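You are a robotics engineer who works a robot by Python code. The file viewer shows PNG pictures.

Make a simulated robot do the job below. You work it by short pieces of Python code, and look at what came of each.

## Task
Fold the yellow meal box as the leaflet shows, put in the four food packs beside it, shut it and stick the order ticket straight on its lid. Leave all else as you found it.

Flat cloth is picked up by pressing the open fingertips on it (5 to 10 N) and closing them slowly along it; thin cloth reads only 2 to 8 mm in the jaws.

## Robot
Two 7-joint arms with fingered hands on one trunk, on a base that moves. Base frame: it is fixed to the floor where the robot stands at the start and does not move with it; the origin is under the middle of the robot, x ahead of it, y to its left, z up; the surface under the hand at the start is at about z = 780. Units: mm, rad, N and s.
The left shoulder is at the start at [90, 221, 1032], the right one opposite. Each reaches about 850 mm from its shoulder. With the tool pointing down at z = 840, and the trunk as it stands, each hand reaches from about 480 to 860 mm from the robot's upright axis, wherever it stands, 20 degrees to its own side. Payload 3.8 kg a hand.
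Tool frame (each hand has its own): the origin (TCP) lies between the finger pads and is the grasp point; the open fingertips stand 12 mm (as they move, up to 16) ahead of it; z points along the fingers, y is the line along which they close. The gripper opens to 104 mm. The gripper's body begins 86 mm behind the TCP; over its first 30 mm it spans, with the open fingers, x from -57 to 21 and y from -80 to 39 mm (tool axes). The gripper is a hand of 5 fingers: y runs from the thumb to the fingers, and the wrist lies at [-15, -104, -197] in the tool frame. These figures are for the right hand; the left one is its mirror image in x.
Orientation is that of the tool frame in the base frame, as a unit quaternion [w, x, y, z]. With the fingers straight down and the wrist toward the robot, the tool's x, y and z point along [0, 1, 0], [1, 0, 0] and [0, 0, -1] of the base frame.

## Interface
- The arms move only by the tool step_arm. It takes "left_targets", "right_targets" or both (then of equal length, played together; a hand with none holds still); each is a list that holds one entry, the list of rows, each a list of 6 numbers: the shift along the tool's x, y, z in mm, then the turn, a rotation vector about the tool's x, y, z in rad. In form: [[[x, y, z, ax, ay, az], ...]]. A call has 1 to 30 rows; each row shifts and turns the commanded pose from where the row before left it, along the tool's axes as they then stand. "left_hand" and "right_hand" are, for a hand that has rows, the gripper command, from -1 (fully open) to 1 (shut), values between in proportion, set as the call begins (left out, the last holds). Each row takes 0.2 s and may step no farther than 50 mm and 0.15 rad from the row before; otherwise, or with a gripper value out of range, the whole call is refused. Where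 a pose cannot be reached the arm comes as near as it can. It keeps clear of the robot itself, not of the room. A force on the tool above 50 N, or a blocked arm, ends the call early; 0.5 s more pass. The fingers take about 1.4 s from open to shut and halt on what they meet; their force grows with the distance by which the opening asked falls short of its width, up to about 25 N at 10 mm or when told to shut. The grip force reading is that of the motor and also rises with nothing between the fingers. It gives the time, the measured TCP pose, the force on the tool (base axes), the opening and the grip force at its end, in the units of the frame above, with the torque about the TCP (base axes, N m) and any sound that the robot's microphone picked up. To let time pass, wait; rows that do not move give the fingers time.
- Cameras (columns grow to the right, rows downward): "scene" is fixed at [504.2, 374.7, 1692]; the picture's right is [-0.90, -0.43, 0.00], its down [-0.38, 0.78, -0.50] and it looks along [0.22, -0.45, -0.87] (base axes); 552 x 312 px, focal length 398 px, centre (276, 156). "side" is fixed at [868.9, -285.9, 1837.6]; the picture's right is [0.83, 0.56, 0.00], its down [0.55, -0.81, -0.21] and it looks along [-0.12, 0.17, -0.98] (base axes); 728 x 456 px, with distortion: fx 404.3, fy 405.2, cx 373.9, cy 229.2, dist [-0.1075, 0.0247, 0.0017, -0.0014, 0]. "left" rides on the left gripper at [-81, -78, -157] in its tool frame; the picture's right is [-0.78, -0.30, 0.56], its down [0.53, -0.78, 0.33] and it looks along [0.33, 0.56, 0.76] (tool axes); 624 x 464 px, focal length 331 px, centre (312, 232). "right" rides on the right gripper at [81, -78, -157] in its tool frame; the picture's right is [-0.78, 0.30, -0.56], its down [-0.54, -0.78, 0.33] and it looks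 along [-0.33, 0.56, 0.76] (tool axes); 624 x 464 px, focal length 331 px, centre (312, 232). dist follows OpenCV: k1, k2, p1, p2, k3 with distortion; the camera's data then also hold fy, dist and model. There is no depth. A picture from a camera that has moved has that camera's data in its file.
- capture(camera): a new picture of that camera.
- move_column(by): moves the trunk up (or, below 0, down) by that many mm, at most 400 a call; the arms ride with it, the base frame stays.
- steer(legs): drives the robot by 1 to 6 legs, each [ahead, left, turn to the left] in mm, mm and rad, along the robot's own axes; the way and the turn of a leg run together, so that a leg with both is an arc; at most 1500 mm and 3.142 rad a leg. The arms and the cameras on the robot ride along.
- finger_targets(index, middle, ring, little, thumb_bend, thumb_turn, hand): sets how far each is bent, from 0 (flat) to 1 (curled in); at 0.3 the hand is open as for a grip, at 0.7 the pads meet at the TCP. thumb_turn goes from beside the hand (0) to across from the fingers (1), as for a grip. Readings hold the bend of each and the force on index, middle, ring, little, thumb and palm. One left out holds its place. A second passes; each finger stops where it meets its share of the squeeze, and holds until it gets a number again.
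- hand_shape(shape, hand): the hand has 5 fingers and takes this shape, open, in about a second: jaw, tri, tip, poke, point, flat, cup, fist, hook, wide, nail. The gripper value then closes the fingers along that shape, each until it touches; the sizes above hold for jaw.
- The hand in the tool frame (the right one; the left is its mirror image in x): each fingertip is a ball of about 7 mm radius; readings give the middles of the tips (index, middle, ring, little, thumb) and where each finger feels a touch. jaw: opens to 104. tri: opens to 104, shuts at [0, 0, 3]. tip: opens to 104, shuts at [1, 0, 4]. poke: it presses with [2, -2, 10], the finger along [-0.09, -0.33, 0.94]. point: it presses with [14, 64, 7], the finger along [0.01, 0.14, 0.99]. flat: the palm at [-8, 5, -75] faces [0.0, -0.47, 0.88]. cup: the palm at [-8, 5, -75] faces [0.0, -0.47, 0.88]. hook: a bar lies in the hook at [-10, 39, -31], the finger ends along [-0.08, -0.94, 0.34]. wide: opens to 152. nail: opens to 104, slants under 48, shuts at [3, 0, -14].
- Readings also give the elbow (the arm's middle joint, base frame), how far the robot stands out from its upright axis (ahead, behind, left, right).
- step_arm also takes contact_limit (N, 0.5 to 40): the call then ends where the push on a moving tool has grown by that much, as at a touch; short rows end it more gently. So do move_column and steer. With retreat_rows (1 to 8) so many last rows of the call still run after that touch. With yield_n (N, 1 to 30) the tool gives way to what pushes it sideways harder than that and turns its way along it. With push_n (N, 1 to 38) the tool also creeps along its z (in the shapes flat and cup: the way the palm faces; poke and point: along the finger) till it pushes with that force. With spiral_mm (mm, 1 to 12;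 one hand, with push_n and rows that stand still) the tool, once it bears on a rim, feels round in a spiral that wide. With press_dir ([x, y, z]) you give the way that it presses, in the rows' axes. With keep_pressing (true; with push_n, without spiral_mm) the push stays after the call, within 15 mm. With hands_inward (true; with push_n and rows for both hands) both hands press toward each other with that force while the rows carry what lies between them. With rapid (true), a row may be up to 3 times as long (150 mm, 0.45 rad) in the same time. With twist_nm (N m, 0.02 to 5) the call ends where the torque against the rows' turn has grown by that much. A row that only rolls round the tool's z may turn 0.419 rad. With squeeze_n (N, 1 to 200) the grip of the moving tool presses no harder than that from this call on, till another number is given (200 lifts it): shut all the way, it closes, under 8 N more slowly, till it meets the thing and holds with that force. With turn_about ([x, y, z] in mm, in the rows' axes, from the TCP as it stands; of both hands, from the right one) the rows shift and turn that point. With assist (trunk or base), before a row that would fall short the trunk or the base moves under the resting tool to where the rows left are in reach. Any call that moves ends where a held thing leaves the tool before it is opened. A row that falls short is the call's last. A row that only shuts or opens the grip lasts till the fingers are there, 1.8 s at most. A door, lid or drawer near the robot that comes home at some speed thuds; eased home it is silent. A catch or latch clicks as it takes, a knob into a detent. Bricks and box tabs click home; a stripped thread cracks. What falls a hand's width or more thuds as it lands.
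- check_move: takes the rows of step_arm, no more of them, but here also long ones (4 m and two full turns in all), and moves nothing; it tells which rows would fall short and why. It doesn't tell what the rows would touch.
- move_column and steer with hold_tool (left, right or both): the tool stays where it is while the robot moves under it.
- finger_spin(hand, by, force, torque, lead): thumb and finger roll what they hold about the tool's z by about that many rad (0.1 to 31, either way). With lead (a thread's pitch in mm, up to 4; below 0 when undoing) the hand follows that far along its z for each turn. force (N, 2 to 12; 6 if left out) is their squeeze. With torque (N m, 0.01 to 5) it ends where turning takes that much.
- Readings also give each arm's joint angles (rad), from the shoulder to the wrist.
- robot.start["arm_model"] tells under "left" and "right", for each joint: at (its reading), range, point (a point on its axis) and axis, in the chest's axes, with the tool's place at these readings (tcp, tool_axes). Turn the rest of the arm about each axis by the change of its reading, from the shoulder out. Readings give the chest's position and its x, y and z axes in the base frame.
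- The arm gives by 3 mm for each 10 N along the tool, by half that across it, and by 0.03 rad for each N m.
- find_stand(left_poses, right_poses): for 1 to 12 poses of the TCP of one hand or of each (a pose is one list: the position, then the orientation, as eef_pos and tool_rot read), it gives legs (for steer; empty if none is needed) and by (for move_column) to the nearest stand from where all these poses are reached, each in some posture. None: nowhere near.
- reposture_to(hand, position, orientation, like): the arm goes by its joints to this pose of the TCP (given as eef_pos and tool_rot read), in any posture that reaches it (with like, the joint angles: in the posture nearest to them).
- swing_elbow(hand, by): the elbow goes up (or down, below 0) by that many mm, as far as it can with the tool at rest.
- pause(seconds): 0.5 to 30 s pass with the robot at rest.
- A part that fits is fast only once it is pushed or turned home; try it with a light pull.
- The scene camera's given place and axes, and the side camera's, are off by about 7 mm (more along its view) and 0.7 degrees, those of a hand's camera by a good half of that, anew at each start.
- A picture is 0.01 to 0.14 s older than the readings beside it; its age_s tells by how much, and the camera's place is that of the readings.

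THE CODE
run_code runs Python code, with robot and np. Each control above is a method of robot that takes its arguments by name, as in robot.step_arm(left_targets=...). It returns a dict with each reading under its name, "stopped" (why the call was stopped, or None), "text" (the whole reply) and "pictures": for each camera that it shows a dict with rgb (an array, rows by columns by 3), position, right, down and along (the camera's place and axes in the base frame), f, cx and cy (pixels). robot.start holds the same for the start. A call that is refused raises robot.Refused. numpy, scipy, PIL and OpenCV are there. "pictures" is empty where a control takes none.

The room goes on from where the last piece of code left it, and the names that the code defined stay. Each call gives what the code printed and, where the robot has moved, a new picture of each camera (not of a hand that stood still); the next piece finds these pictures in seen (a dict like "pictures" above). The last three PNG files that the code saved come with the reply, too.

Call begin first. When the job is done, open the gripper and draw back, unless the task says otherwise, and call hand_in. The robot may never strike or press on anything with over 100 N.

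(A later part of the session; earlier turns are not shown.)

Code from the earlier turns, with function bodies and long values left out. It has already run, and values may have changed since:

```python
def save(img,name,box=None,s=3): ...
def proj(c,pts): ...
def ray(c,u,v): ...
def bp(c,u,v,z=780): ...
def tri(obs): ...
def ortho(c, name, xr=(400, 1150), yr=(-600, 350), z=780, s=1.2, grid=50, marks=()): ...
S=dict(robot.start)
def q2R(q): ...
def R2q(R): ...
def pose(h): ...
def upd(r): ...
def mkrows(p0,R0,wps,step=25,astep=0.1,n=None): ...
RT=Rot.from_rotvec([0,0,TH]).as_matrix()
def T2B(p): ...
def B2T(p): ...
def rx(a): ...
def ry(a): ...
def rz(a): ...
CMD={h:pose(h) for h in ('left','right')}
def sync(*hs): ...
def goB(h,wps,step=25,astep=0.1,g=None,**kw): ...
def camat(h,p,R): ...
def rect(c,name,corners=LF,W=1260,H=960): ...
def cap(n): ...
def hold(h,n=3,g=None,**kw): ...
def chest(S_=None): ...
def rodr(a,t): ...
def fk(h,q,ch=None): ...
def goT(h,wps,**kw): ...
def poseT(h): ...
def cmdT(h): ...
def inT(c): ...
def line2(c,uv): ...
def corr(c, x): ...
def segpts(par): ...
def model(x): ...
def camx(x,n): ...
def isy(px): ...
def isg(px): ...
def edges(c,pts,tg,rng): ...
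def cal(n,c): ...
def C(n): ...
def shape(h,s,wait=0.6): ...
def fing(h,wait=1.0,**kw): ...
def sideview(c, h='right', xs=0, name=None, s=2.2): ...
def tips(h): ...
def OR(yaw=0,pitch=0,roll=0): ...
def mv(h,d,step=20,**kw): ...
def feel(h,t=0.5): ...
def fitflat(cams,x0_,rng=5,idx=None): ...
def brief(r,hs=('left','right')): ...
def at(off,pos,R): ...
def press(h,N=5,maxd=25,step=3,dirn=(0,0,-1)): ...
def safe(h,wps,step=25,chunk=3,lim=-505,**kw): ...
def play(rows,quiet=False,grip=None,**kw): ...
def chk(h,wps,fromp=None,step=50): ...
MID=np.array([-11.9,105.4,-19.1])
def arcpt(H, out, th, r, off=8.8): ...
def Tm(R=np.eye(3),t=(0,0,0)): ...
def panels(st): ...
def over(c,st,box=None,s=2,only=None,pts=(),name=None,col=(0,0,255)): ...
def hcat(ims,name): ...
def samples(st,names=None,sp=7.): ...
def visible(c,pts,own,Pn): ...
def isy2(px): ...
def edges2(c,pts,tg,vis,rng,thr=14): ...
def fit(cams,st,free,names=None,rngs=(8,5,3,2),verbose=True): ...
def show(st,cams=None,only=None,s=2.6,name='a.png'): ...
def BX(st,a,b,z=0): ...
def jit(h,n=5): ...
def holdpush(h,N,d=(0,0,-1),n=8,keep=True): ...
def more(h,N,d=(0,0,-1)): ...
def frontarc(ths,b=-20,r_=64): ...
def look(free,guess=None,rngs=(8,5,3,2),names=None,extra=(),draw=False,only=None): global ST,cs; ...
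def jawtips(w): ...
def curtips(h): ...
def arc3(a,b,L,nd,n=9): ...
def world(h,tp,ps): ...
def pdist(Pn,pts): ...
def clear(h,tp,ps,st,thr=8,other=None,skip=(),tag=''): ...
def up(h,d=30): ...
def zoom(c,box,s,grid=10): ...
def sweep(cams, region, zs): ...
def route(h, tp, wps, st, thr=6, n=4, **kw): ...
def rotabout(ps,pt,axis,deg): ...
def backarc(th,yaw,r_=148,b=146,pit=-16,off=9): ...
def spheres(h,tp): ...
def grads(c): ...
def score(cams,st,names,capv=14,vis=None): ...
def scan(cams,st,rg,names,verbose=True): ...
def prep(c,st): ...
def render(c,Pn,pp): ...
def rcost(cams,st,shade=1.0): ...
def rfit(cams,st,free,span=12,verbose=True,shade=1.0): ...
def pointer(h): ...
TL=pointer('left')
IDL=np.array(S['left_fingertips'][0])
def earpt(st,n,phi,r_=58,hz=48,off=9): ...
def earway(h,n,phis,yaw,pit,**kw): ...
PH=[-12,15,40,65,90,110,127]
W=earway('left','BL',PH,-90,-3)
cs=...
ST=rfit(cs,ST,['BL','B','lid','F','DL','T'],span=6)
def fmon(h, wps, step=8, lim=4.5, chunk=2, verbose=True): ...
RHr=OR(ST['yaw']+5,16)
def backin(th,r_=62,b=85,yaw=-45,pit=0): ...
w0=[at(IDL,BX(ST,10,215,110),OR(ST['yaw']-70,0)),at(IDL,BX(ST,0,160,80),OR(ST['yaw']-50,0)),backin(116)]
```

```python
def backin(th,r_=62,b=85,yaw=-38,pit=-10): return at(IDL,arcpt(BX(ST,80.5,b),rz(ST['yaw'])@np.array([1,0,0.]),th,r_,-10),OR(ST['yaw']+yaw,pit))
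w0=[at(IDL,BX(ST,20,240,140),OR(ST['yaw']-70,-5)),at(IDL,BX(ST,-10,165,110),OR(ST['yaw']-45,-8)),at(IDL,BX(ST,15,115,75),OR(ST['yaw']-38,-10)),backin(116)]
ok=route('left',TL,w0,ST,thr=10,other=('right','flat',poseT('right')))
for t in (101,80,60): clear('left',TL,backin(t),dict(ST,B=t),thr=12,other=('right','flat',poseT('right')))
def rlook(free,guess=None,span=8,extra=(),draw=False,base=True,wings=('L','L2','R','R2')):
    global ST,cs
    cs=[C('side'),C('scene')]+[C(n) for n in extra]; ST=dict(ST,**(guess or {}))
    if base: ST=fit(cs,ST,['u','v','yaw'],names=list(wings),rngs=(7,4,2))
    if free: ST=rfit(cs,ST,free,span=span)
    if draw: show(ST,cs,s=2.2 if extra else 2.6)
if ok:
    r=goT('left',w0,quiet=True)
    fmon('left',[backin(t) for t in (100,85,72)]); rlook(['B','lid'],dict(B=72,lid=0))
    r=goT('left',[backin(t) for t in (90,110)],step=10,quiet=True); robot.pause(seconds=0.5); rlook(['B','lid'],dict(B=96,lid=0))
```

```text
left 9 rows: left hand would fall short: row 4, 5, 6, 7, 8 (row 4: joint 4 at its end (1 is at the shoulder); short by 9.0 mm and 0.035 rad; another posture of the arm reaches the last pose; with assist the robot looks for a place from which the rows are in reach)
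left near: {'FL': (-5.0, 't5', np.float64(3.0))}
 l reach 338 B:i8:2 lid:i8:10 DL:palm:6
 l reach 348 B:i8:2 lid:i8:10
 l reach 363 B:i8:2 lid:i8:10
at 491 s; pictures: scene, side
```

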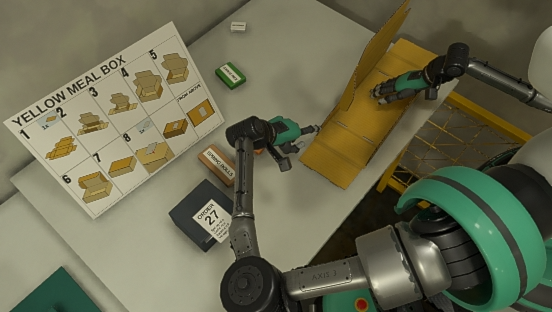

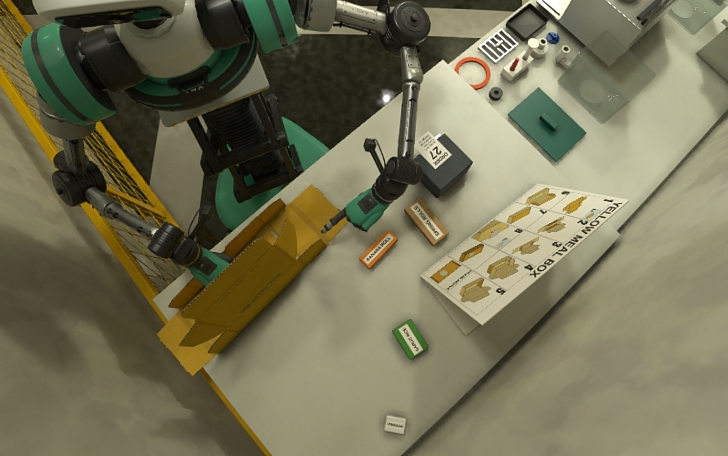

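```python
def backin(th,r_=62,b=85,yaw=-45,pit=-12): return at(IDL,arcpt(BX(ST,80.5,b),rz(ST['yaw'])@np.array([1,0,0.]),th,r_,-10),OR(ST['yaw']+yaw,pit))
print(rz(-ST['yaw'])@(tips('left')[0]-BX(ST,0,0)))
w0=[at(IDL,BX(ST,30,230,90),OR(ST['yaw']-80,-8)),at(IDL,BX(ST,10,170,72),OR(ST['yaw']-70,-12)),at(IDL,BX(ST,25,110,62),OR(ST['yaw']-55,-12)),backin(116)]
ok=route('left',TL,w0,ST,thr=10,other=('right','flat',poseT('right')))
for t in (101,80,60): clear('left',TL,backin(t),dict(ST,B=t),thr=12,other=('right','flat',poseT('right')))
if ok:
    r=goT('left',w0,quiet=True)
    fmon('left',[backin(t) for t in (100,85,72)]); rlook(['B','lid'],dict(B=72,lid=0))
    r=goT('left',[backin(t) for t in (90,110)],step=10,quiet=True); robot.pause(seconds=0.5); rlook(['B','lid'],dict(B=96,lid=0))
```

```text
[ 60.65 214.59  75.8 ]
 l reach 339 B:i8:2 lid:i7:10 DL:m1:3
 l reach 351 B:i8:2 lid:i8:10
 l reach 367 B:i8:2 lid:i8:10
left forces [0.1, 0.3, 0.6, 1.2]
{'u': 627.4, 'v': -239.6, 'yaw': 3.4} n [164, 126] med 0.56
{'B': 72.3, 'lid': -2.3}
{'u': 626.7, 'v': -238.9, 'yaw': 3.3} n [152, 126] med 0.5
{'B': 84.5, 'lid': -0.4}
at 499 s; pictures: scene, left, side
```

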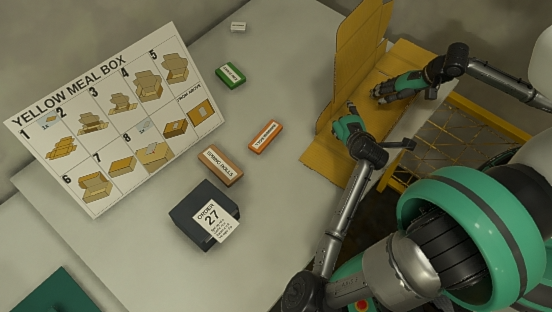

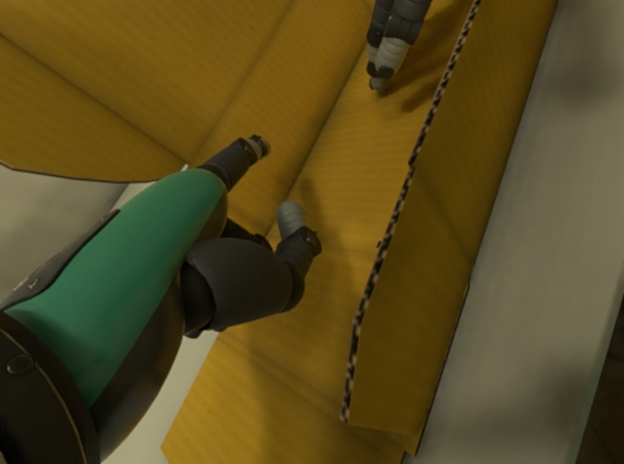

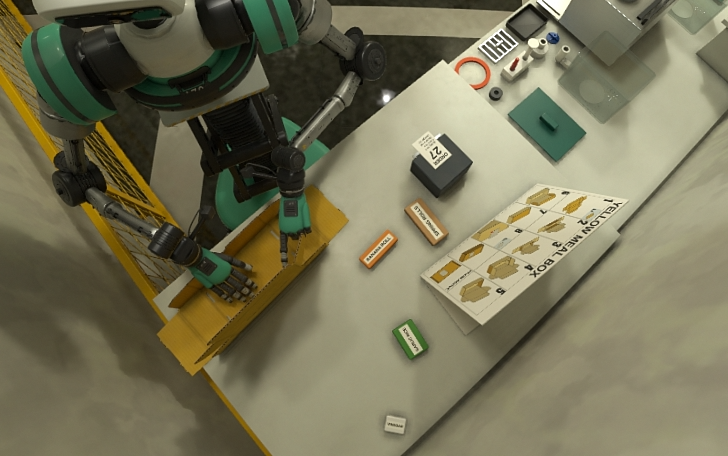

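```python
def earplan(h,n,yaw,phis=(-14,10,30,50,70,90,110,126),r_=58):
    off=np.array(S[h+'_fingertips'][0]); out=[]
    for f in phis:
        t=np.clip((f-45)/45,0,1); out.append(at(off,earpt(ST,n,f,r_=r_,hz=22+20*t),OR(ST['yaw']+yaw,6-8*t)))
    return out
W=earplan('left','BL',-88)
w0=[at(IDL,BX(ST,20,130,62),OR(ST['yaw']-60,-12)),at(IDL,BX(ST,15,225,60),OR(ST['yaw']-85,-5)),at(IDL,BX(ST,100,225,55),OR(ST['yaw']-88,3)),W[0]]
ok=route('left',TL,w0,ST,thr=10)
for w,f in zip(W,(-14,10,30,50,70,90,110,126)): clear('left',TL,w,dict(ST,BL=max(f,0),B=88),thr=10,tag=str(f),other=('right','flat',poseT('right')))
if ok and chk('left',w0+W):
    r=goT('left',w0,quiet=True)
    if fmon('left',W[1:5],lim=3.5): rlook(['BL','B'],dict(BL=68),extra=['left'])
```

```text
-14 l reach 458 
10 l reach 435 BL:i8:3
30 l reach 418 BL:i8:4
50 l reach 404 BL:i8:4
70 l reach 395 BL:i8:3
90 l reach 394 BL:i8:3
110 l reach 401 BL:i8:1
126 l reach 411 BL:i8:0
left forces [0.1, 0.3, 1.1, 0.7, 1.7, 0.6, 0.9]
{'u': 626.6, 'v': -241.8, 'yaw': 3.2} n [154, 149, 55] med 0.51
{'BL': 74.7, 'B': 92.2}
at 511 s; pictures: scene, left, side
```

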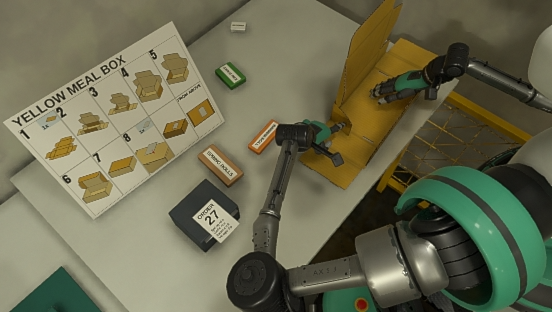

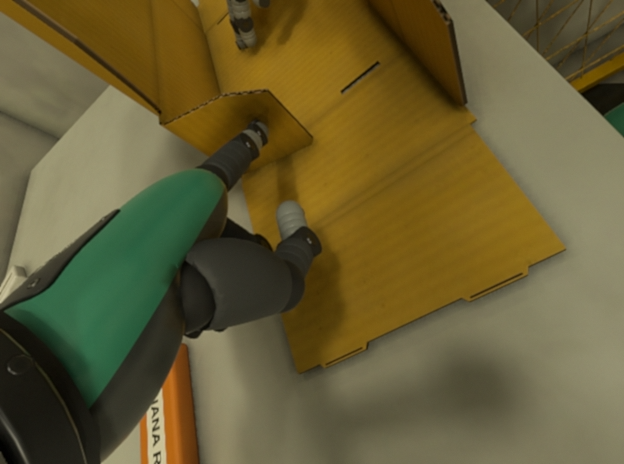

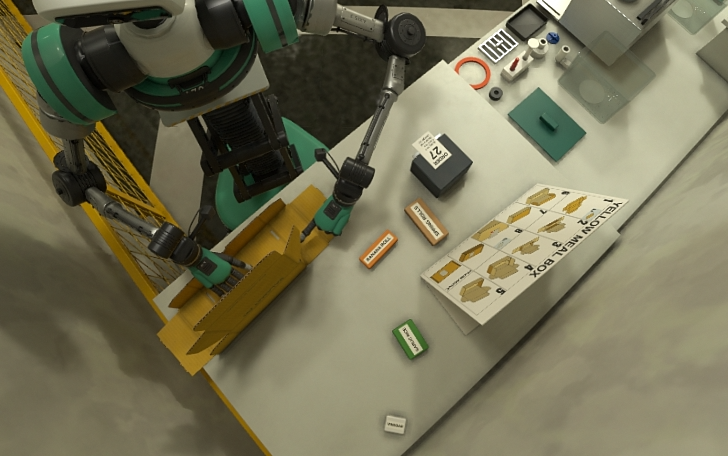

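```python
W=earplan('left','BL',-88,phis=(90,110,123))
fmon('left',W,lim=3.5); rlook(['BL'],dict(BL=126),extra=['left'],base=False)
r=goT('left',earplan('left','BL',-88,phis=(100,70)),step=15,quiet=True)
r=goT('left',[at(IDL,BX(ST,15,190,60),W[-1][1])],quiet=True)
rlook(['BL','B','lid'],dict(BL=90),extra=['left'],draw=True)
```

```text
left forces [0.7, 0.7, 0.7, 1.6, 1.8]
{'BL': 118.0}
{'u': 633.2, 'v': -237.3, 'yaw': -1.7} n [167, 122, 85] med 0.47
{'BL': 70.3, 'B': 83.9, 'lid': -0.0}
at 521 s; pictures: scene, left, side, a.png
```

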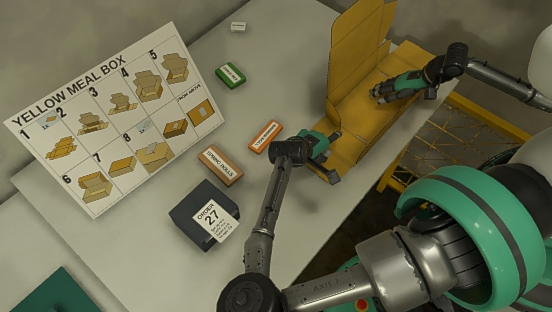

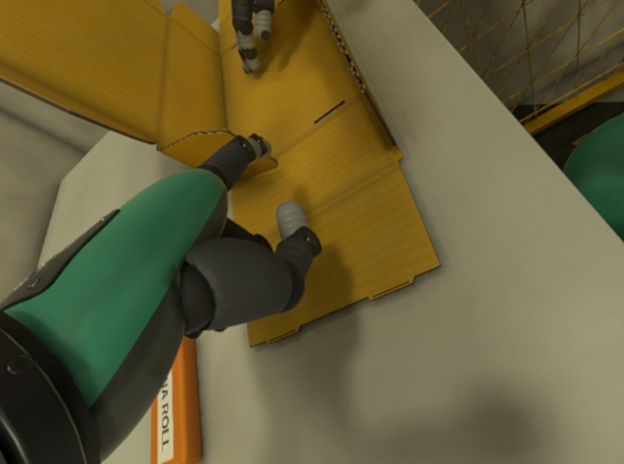

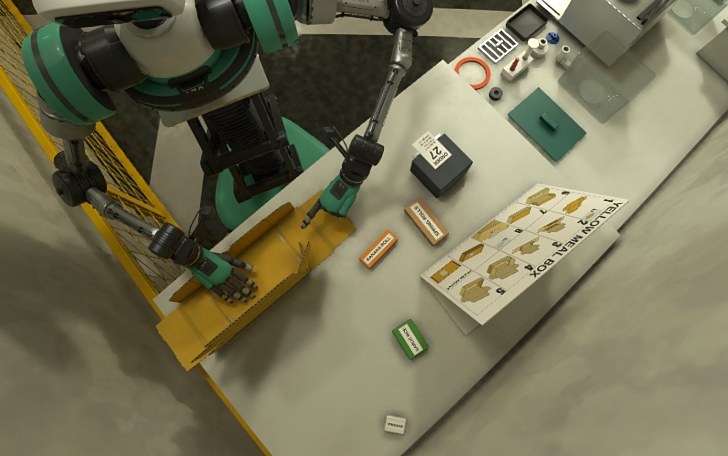

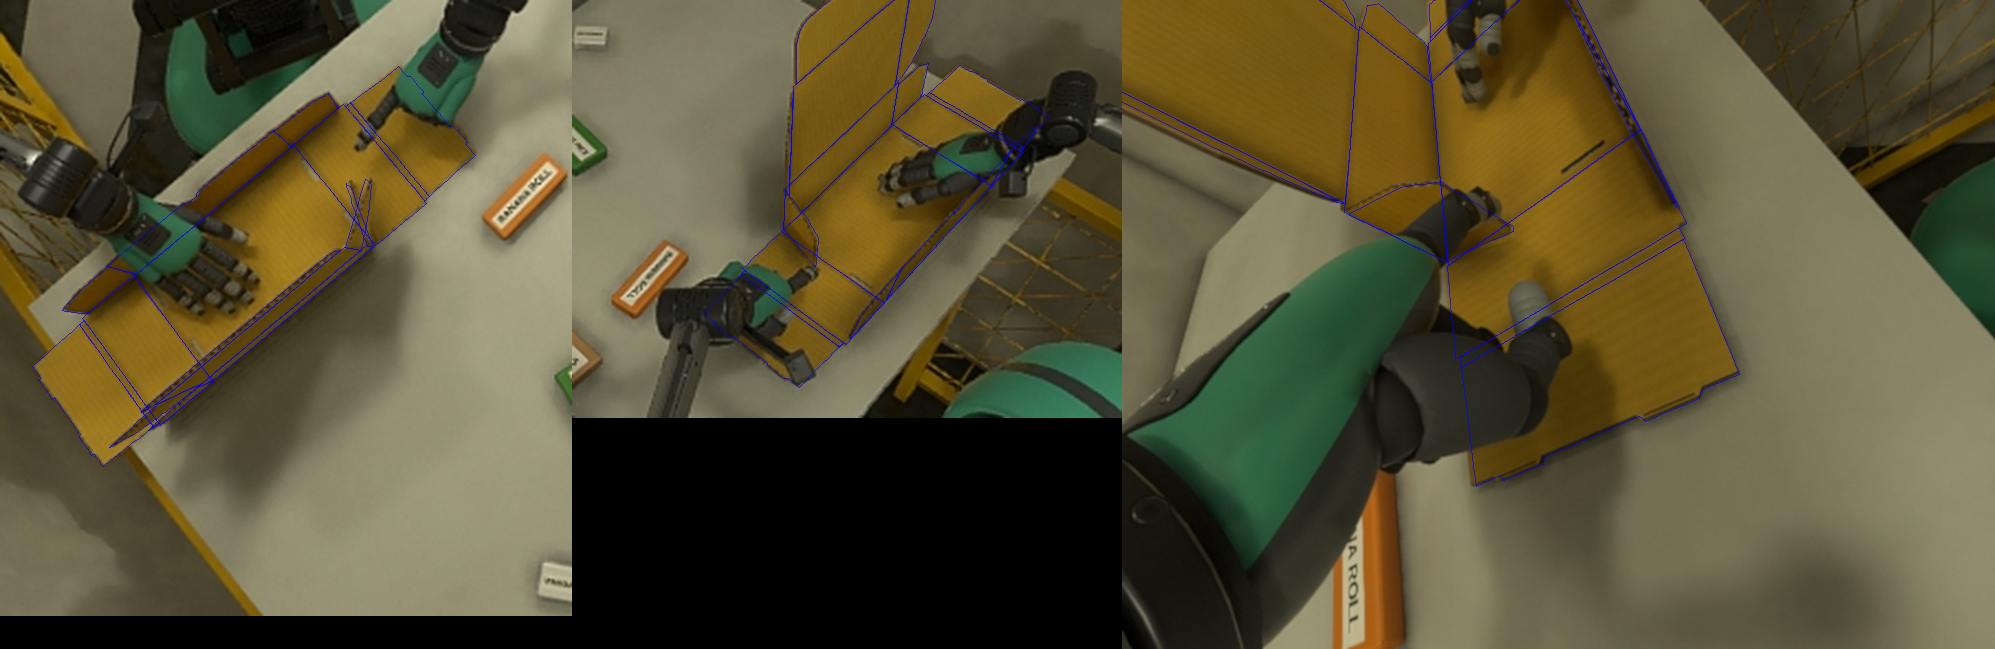

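```python
more('right',21); jit('right',3)
rlook([],extra=['left'])
r=goT('left',earplan('left','BL',-88,phis=(58,)),quiet=True)
for ph in ((80,100),(115,),(130,)):
    ok=fmon('left',earplan('left','BL',-88,phis=ph),lim=4); feel('left')
    rlook(['BL','B'],dict(BL=ph[-1]),extra=['left'],span=6)
    if not ok: break
show(ST,cs,s=2.2)
```

```text
right pressing [-0.7 -0.9 19.5] [0.1, 19.6, 0.0, 0.0, 0.0, 0.1]
[[ 552.2 -272.7  789.2   -0.9   -1.8   19.2    0.    19.3    0.     0. ]
 [ 552.6 -272.9  789.4   -0.4   -1.3   18.4    0.1   19.5    0.     0. ]
 [ 554.6 -271.7  788.8   -0.2   -1.7   20.     0.1   20.     0.1    0. ]]
{'u': 632.9, 'v': -237.4, 'yaw': -1.7} n [179, 118, 91] med 0.43
left forces [0.1, 0.4, 0.4]
left F [-0.6  0.3  0.1] ff [0.5, 0.0, 0.0, 0.1, 0.1, 0.1] touch [[-4.1, 103.4, -24.2], None, None, None, None]
{'u': 632.8, 'v': -236.5, 'yaw': -1.8} n [160, 149, 85] med 0.46
{'BL': 105.8, 'B': 83.9}
left forces [0.8]
left F [-0.1  0.6  0.2] ff [0.3, 0.1, 0.0, 0.1, 0.1, 0.0] touch [[-17.4, 99.6, -19.5], None, None, None, None]
{'u': 633.5, 'v': -236.7, 'yaw': -1.8} n [163, 139, 77] med 0.43
{'BL': 121.8, 'B': 84.6}
left forces [0.7, 0.7]
left F [-0.9  1.5  0.2] ff [0.8, 0.0, 0.0, 0.0, 0.0, 0.0] touch [[-1.9, 108.7, -31.8], None, None, None, None]
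{'u': 633.3, 'v': -236.8, 'yaw': -1.7} n [136, 148, 62] med 0.45
{'BL': 144.2, 'B': 73.2}
at 538 s; pictures: scene, right, left, side, a.png
```

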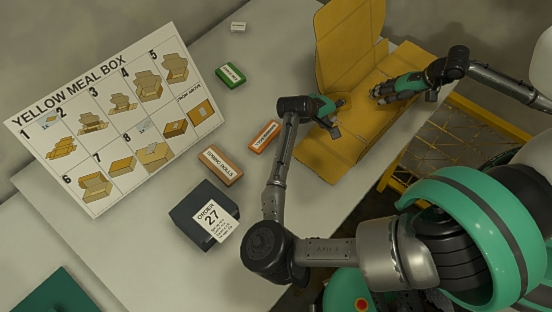

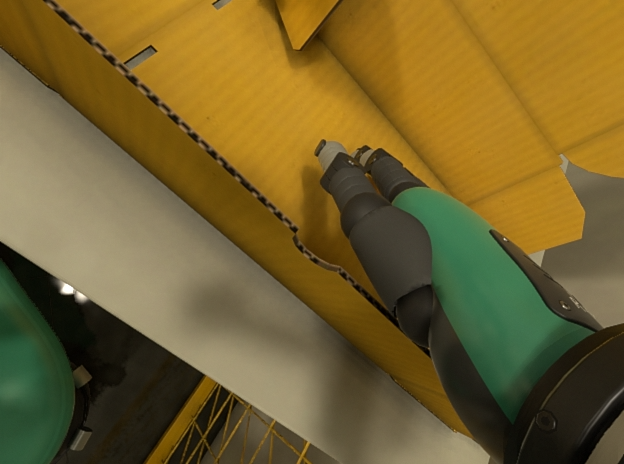

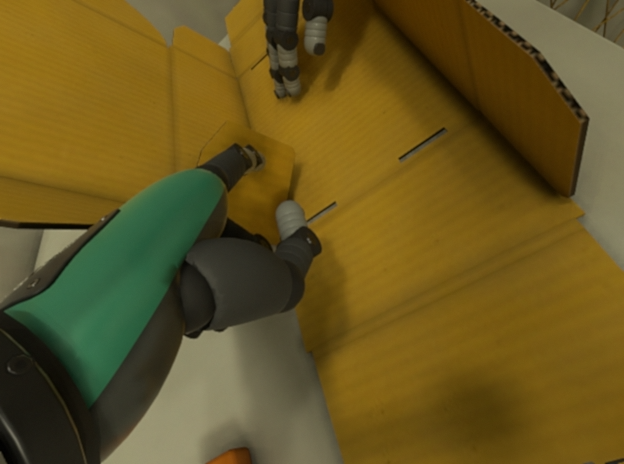

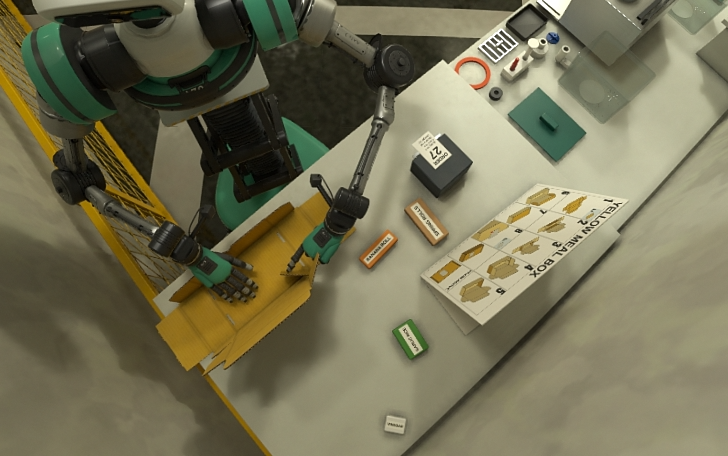

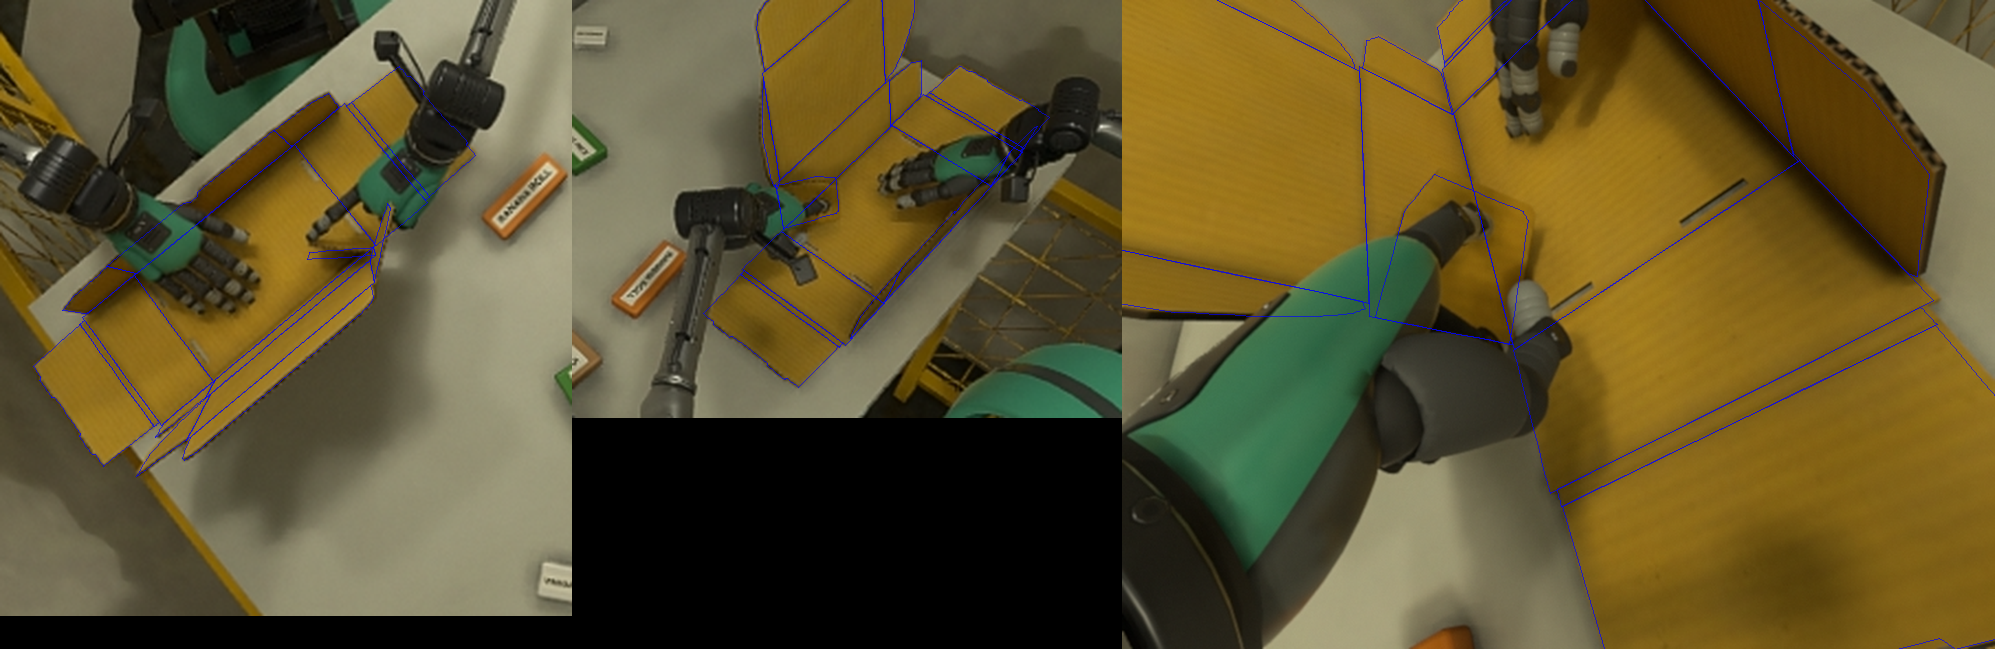

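```python
ST['B']=84
r=goT('left',earplan('left','BL',-88,phis=(105,75)),step=15,quiet=True)
r=goT('left',[at(IDL,BX(ST,10,215,75),cmdT('left')[1])],quiet=True); robot.pause(seconds=0.5)
rlook(['BL','B','lid'],dict(BL=95,B=82),extra=['left'],draw=True)
```

```text
{'u': 632.8, 'v': -237.6, 'yaw': -1.7} n [179, 143, 90] med 0.45
{'BL': 100.5, 'B': 79.4, 'lid': 3.3}
at 542 s; pictures: scene, left, side, a.png
```

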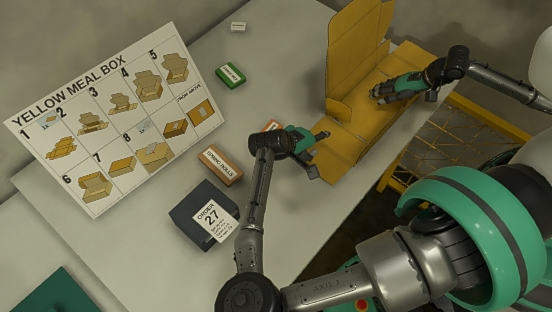

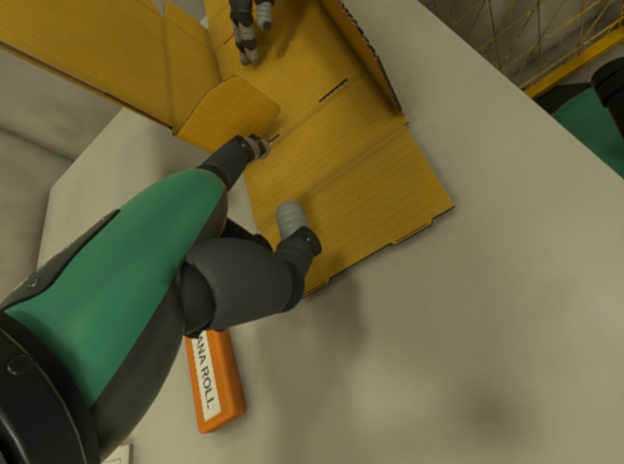

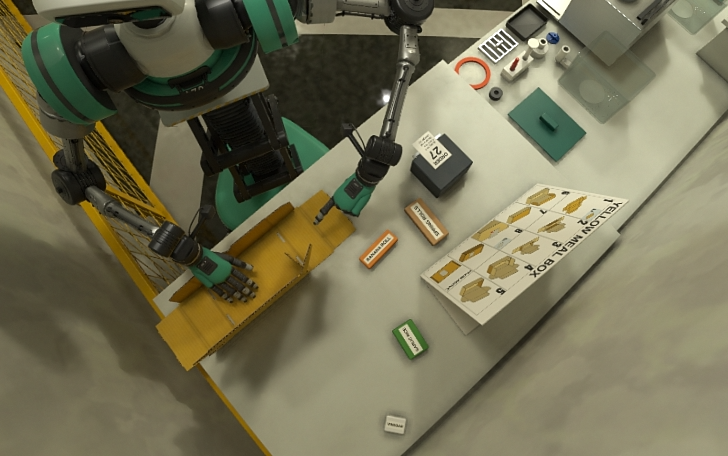

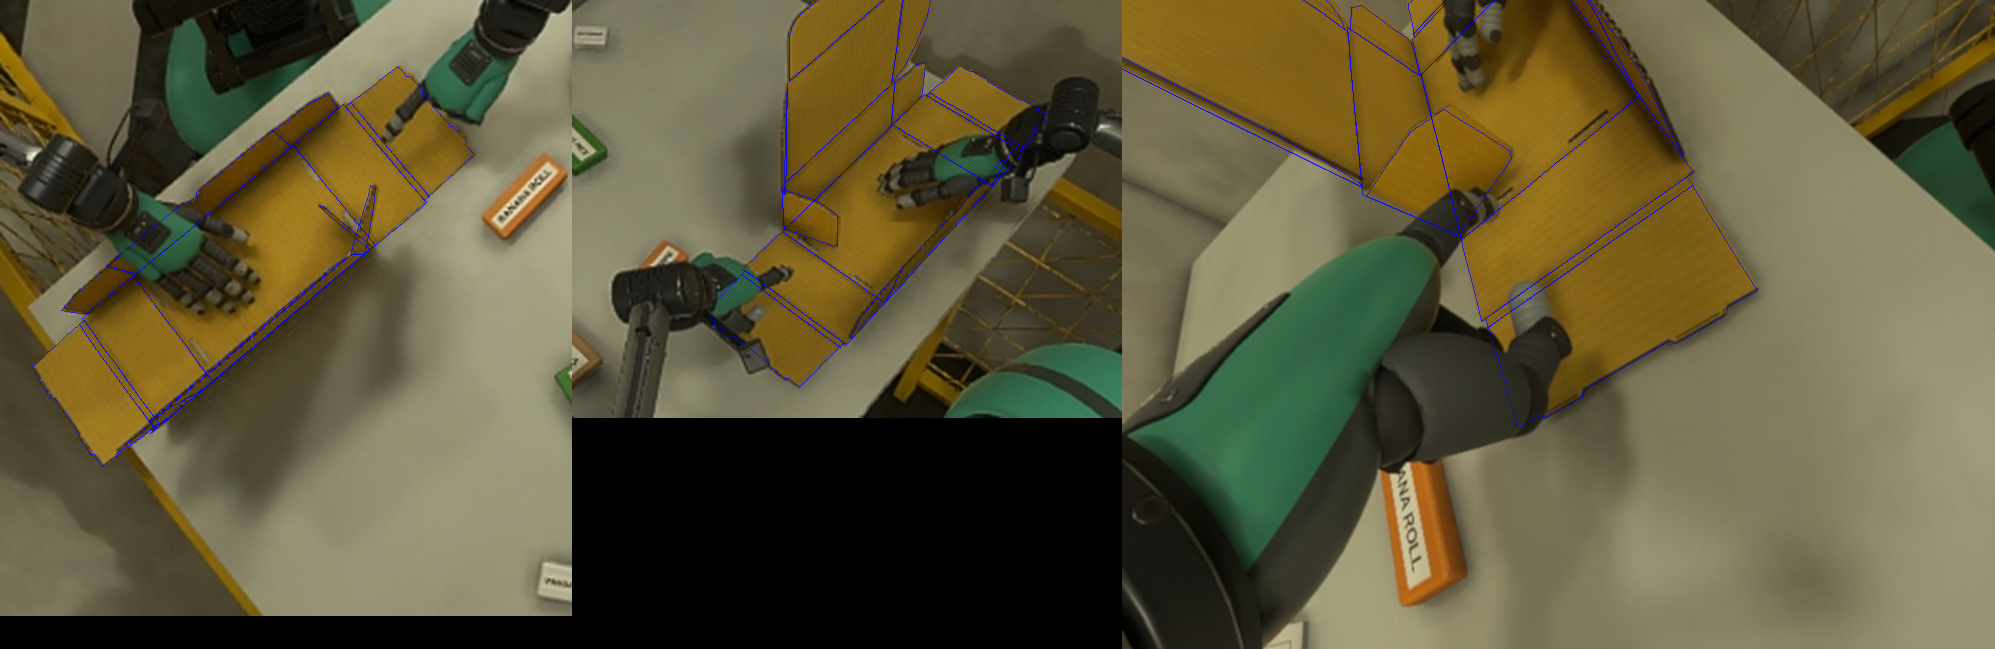

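```python
Rn=OR(ST['yaw']-35,18)
pin=lambda f: at(IDL,earpt(ST,'BL',f,r_=62,hz=45,off=-9),Rn)
w0=[at(IDL,BX(ST,5,190,115),OR(ST['yaw']-60,8)),at(IDL,BX(ST,5,90,105),Rn),pin(114)]
ok=route('left',TL,w0,ST,thr=10,other=('right','flat',poseT('right')))
for f in (100,86): clear('left',TL,pin(f),dict(ST,BL=f),thr=12,other=('right','flat',poseT('right')))
if ok:
    r=goT('left',w0,quiet=True); fmon('left',[pin(100),pin(87)],lim=3,step=5)
    r=goT('left',[pin(108),w0[1],w0[0]],quiet=True,step=15)
    rlook(['BL','B','lid'],dict(BL=90),extra=['left'],span=6)
```

```text
left near: {'BL': (2.0, 'i5', np.float64(3.0))}
 l reach 363 BL:i6:-7
 l reach 352 BL:i6:-7
left forces [0.0, 0.2, 0.1, 0.1]
{'u': 633.1, 'v': -236.3, 'yaw': -1.8} n [175, 130, 52] med 0.42
{'BL': 90.0, 'B': 79.1, 'lid': 5.3}
at 552 s; pictures: scene, left, side
```

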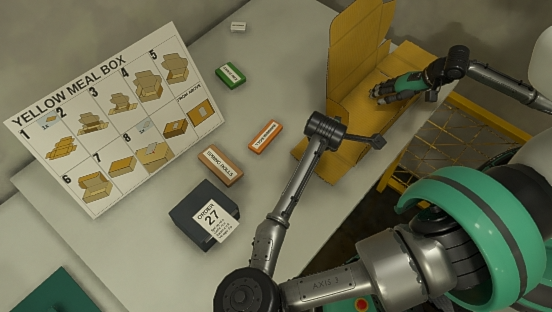

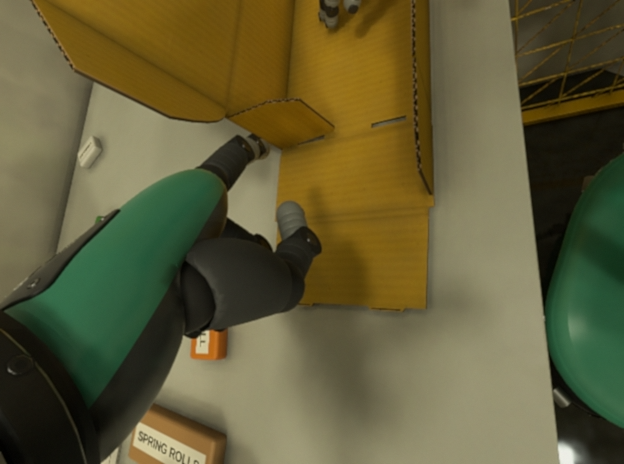

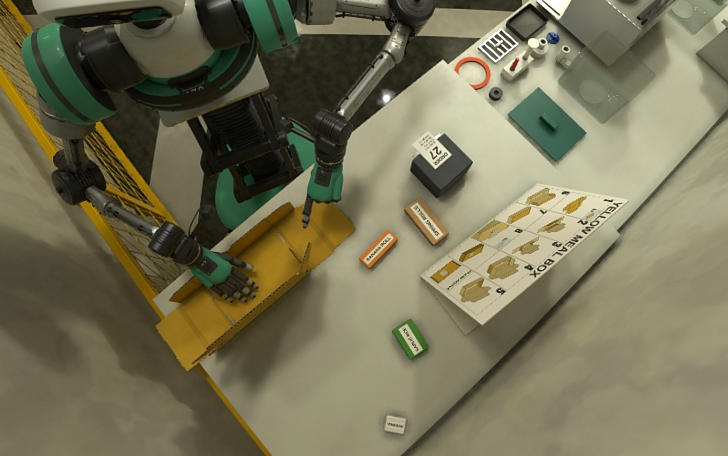

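```python
PHS=(-18,10,30,50,70,90,110,124)
W=earplan('left','FL',-102,phis=PHS)
w0=[at(IDL,BX(ST,-20,245,70),OR(ST['yaw']-95,4)),at(IDL,BX(ST,-70,240,35),OR(ST['yaw']-102,6)),at(IDL,BX(ST,-105,215,24),OR(ST['yaw']-102,6)),W[0]]
ok=route('left',TL,w0,ST,thr=10)
for w,f in zip(W,PHS): clear('left',TL,w,dict(ST,FL=max(f,0)),thr=10,tag=str(f),other=('right','flat',poseT('right')))
clear('right','flat',poseT('right'),dict(ST,FL=135),thr=15)
if ok and chk('left',w0+W):
    r=goT('left',w0,quiet=True)
    if fmon('left',W[1:6],lim=3.0): rlook(['FL','F'],dict(FL=92),extra=['left'])
```

```text
left near: {'FL': (10.0, 'i4', np.float64(4.0))}
-18 l reach 344 FL:i4:10
10 l reach 366 FL:i6:-1
30 l reach 383 FL:i8:1
50 l reach 401 FL:i8:1
70 l reach 416 FL:i8:1
90 l reach 426 FL:i8:0
110 l reach 431 FL:i8:0
124 l reach 432 FL:i8:0
 r reach 377 base:m8:-3 F:t2:-3 table:m8:-1
left forces [0.2, 0.5, 1.0, 1.6, 1.2, 1.2, 0.8, 0.9]
{'u': 632.9, 'v': -236.7, 'yaw': -1.7} n [148, 139, 118] med 0.49
{'FL': 97.7, 'F': 82.4}
at 564 s; pictures: scene, left, side
```

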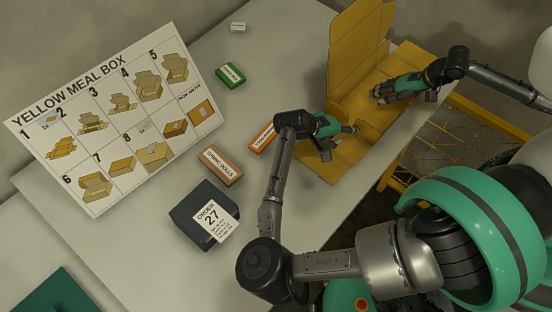

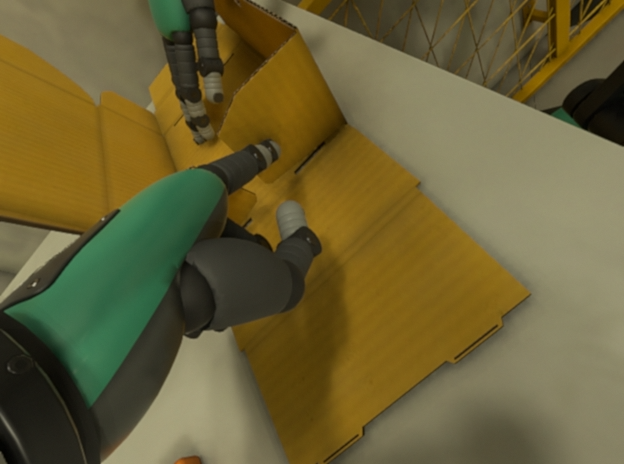

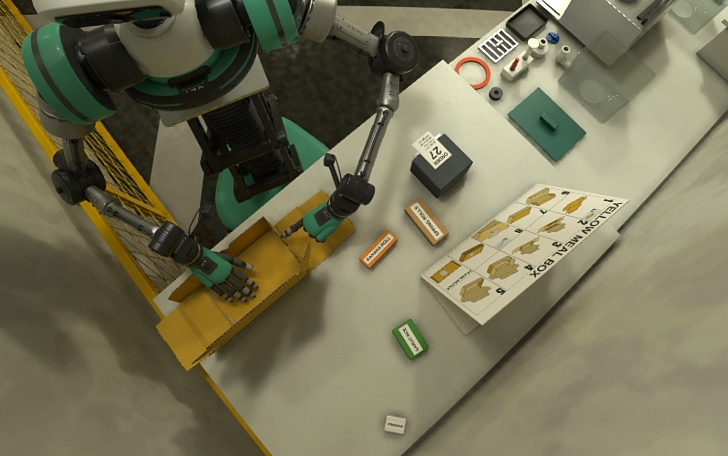

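```python
fmon('left',earplan('left','FL',-100,phis=(108,122)),lim=3.0); rlook(['FL','F'],dict(FL=128,F=80),extra=['left'],span=6,base=False)
r=goT('left',earplan('left','FL',-100,phis=(100,72)),step=15,quiet=True)
r=goT('left',[at(IDL,BX(ST,-20,215,80),OR(ST['yaw']-90,0))],quiet=True); robot.pause(seconds=0.5)
rlook(['FL','F','BL','B'],dict(FL=90),extra=['left'],draw=True)
```

```text
left forces [0.7, 0.5, 0.7]
{'FL': 118.8, 'F': 78.9}
{'u': 631.2, 'v': -237.8, 'yaw': -0.9} n [176, 142, 129] med 0.55
{'FL': 78.2, 'F': 73.6, 'BL': 88.8, 'B': 79.1}
at 571 s; pictures: scene, left, side, a.png
```

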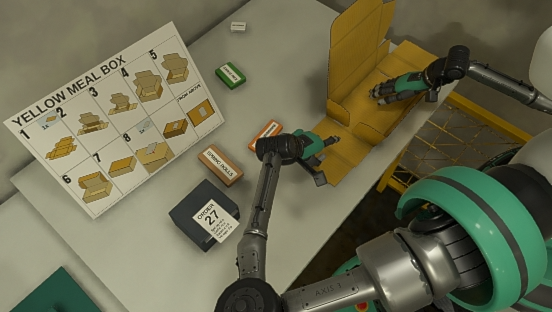

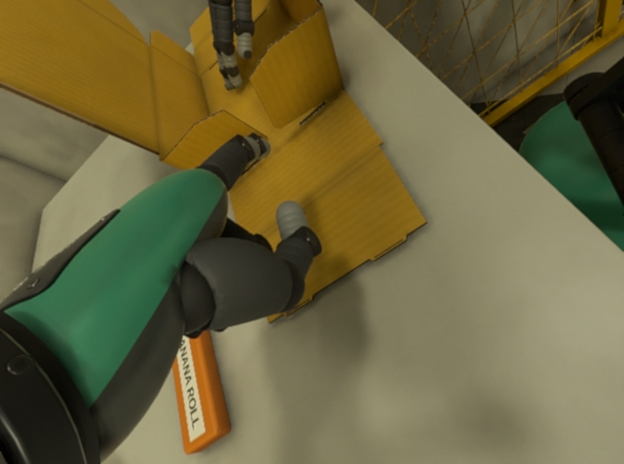

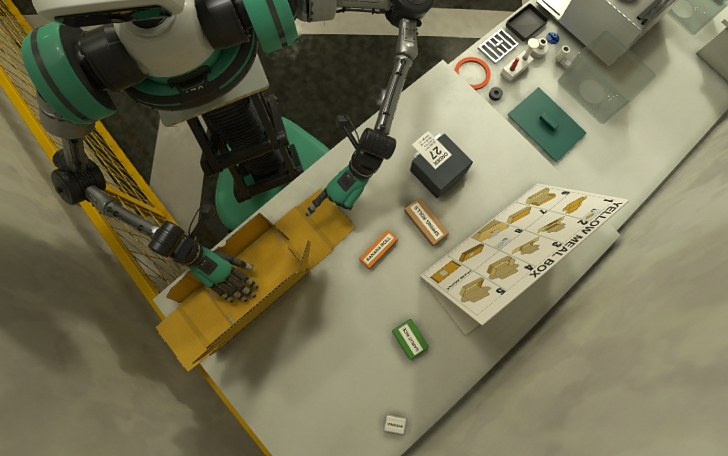

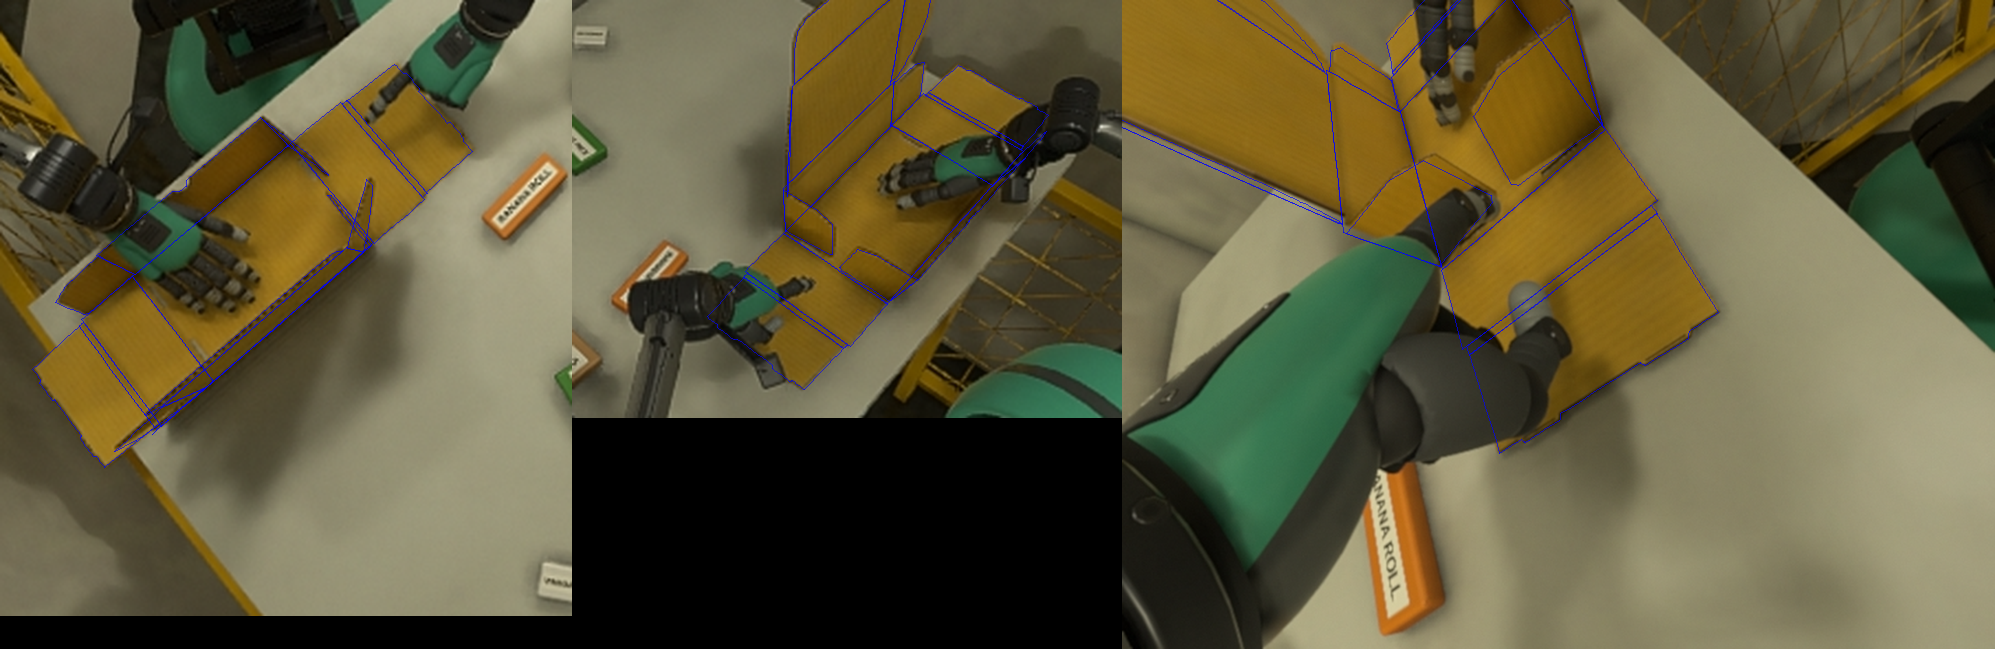

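```python
Rn=OR(ST['yaw']-96,3)
W=[at(IDL,earpt(ST,'FL',f,r_=58,hz=26),Rn) for f in (62,85,105,120,131)]
for w,f in zip(W,(78,85,105,120,131)): clear('left',TL,w,dict(ST,FL=f),thr=10,tag=str(f),other=('right','flat',poseT('right')))
if route('left',TL,W[:1],ST):
    r=goT('left',W[:1],quiet=True); fmon('left',W[1:],lim=3.0); rlook(['FL','F'],dict(FL=130),extra=['left'],span=6)
    r=goT('left',[W[2],W[0],at(IDL,BX(ST,-20,215,80),OR(ST['yaw']-90,0))],step=15,quiet=True); robot.pause(seconds=0.5)
    rlook(['FL','F','BL','B'],dict(FL=88),extra=['left'],span=6)
```

```text
78 l reach 378 
85 l reach 390 FL:i8:1
105 l reach 398 FL:i8:1
120 l reach 400 FL:i8:1
131 l reach 401 FL:i8:1
left forces [0.1, 0.2, 0.6, 0.8, 1.2]
{'u': 631.5, 'v': -236.5, 'yaw': -0.9} n [145, 126, 86] med 0.51
{'FL': 129.8, 'F': 73.6}
{'u': 631.4, 'v': -238.2, 'yaw': -0.8} n [174, 142, 119] med 0.38
{'FL': 94.1, 'F': 74.3, 'BL': 88.8, 'B': 79.1}
at 580 s; pictures: scene, left, side
```

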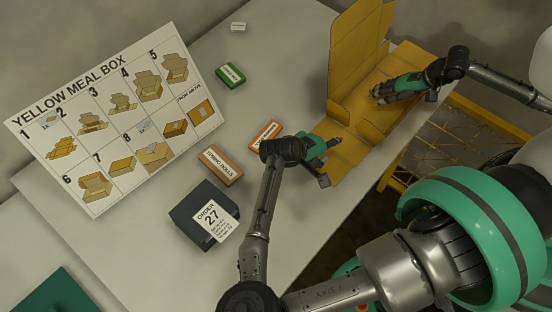

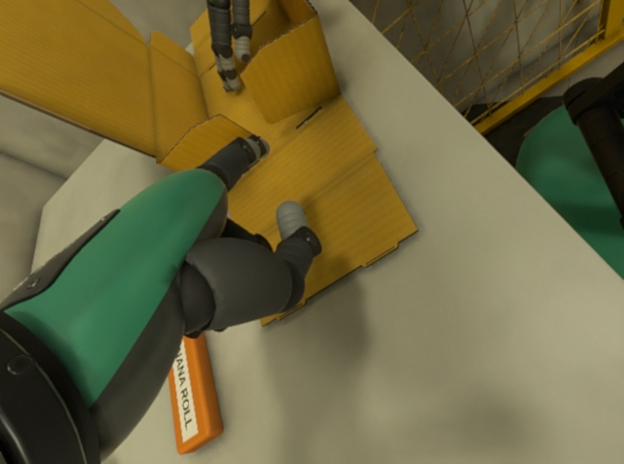

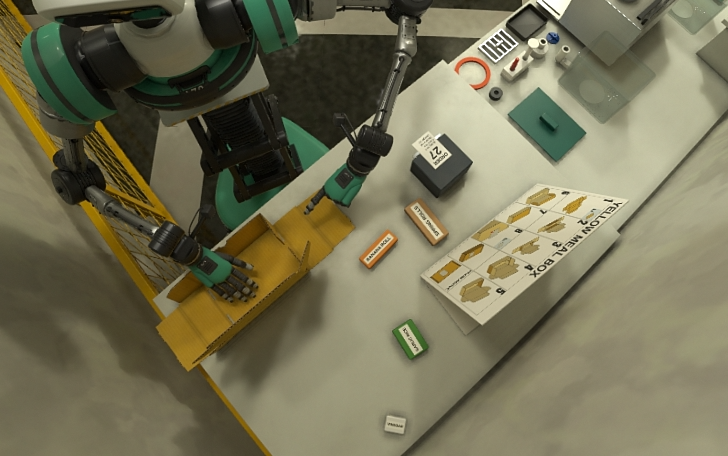

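```python
w=[at(IDL,[640,130,930],OR(-85,-12))]
if route('left',TL,w,ST): r=goT('left',w,quiet=True)
for i in range(6):
    r=feel('right')
    if r['right_mean force'][2]<10: break
    mv('right',[0,0,2.5],quiet=True)
r=mv('right',[0,50,0],step=6); rlook([],dict(v=ST['v']+42),extra=[]); print(rz(-ST['yaw'])@(tips('right')[1]-BX(ST,0,0)))
```

```text
right F [-1.4 -0.8 19.8] ff [0.0, 19.5, 0.1, 0.0, 0.0, 0.0] touch [None, [-11.3, 107.6, -16.3], None, None, None]
right F [ 0.8 -0.3 16.9] ff [0.1, 16.4, 0.1, 0.0, 0.0, 0.1] touch [None, [-10.8, 107.2, -16.3], None, None, None]
right F [ 0.6 -0.1 15. ] ff [0.0, 15.1, 0.0, 0.0, 0.1, 0.0] touch [None, [-9.5, 106.8, -15.3], None, None, None]
right F [ 1.6  0.5 13.4] ff [0.0, 13.5, 0.1, 0.1, 0.0, 0.0] touch [None, [-10.2, 107.7, -14.7], None, None, None]
right F [ 2.1  0.9 11.3] ff [0.0, 10.9, 0.1, 0.0, 0.0, 0.0] touch [None, [-11.5, 106.1, -14.8], None, None, None]
right F [2.3 0.4 8.5] ff [0.0, 8.9, 0.0, 0.0, 0.1, 0.1] touch [None, [-10.8, 105.6, -14.1], None, None, None]
R T[ 551.1 -227.   795.1] F[ 0.8 -2.7  8. ] ff[0.0, 8.2, 0.1, 0.0, 0.0, 0.0] err[ 0.1 -3.   3.8] ae1.7 elb[ 213. -374.  926.] [None, [-8.6, 107.4, -14.5], None, None, None]
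{'u': 629.9, 'v': -194.1, 'yaw': -0.4} n [192, 160] med 0.57
[ 28.95 -27.35   6.76]
at 591 s; pictures: scene, right, left, side
```

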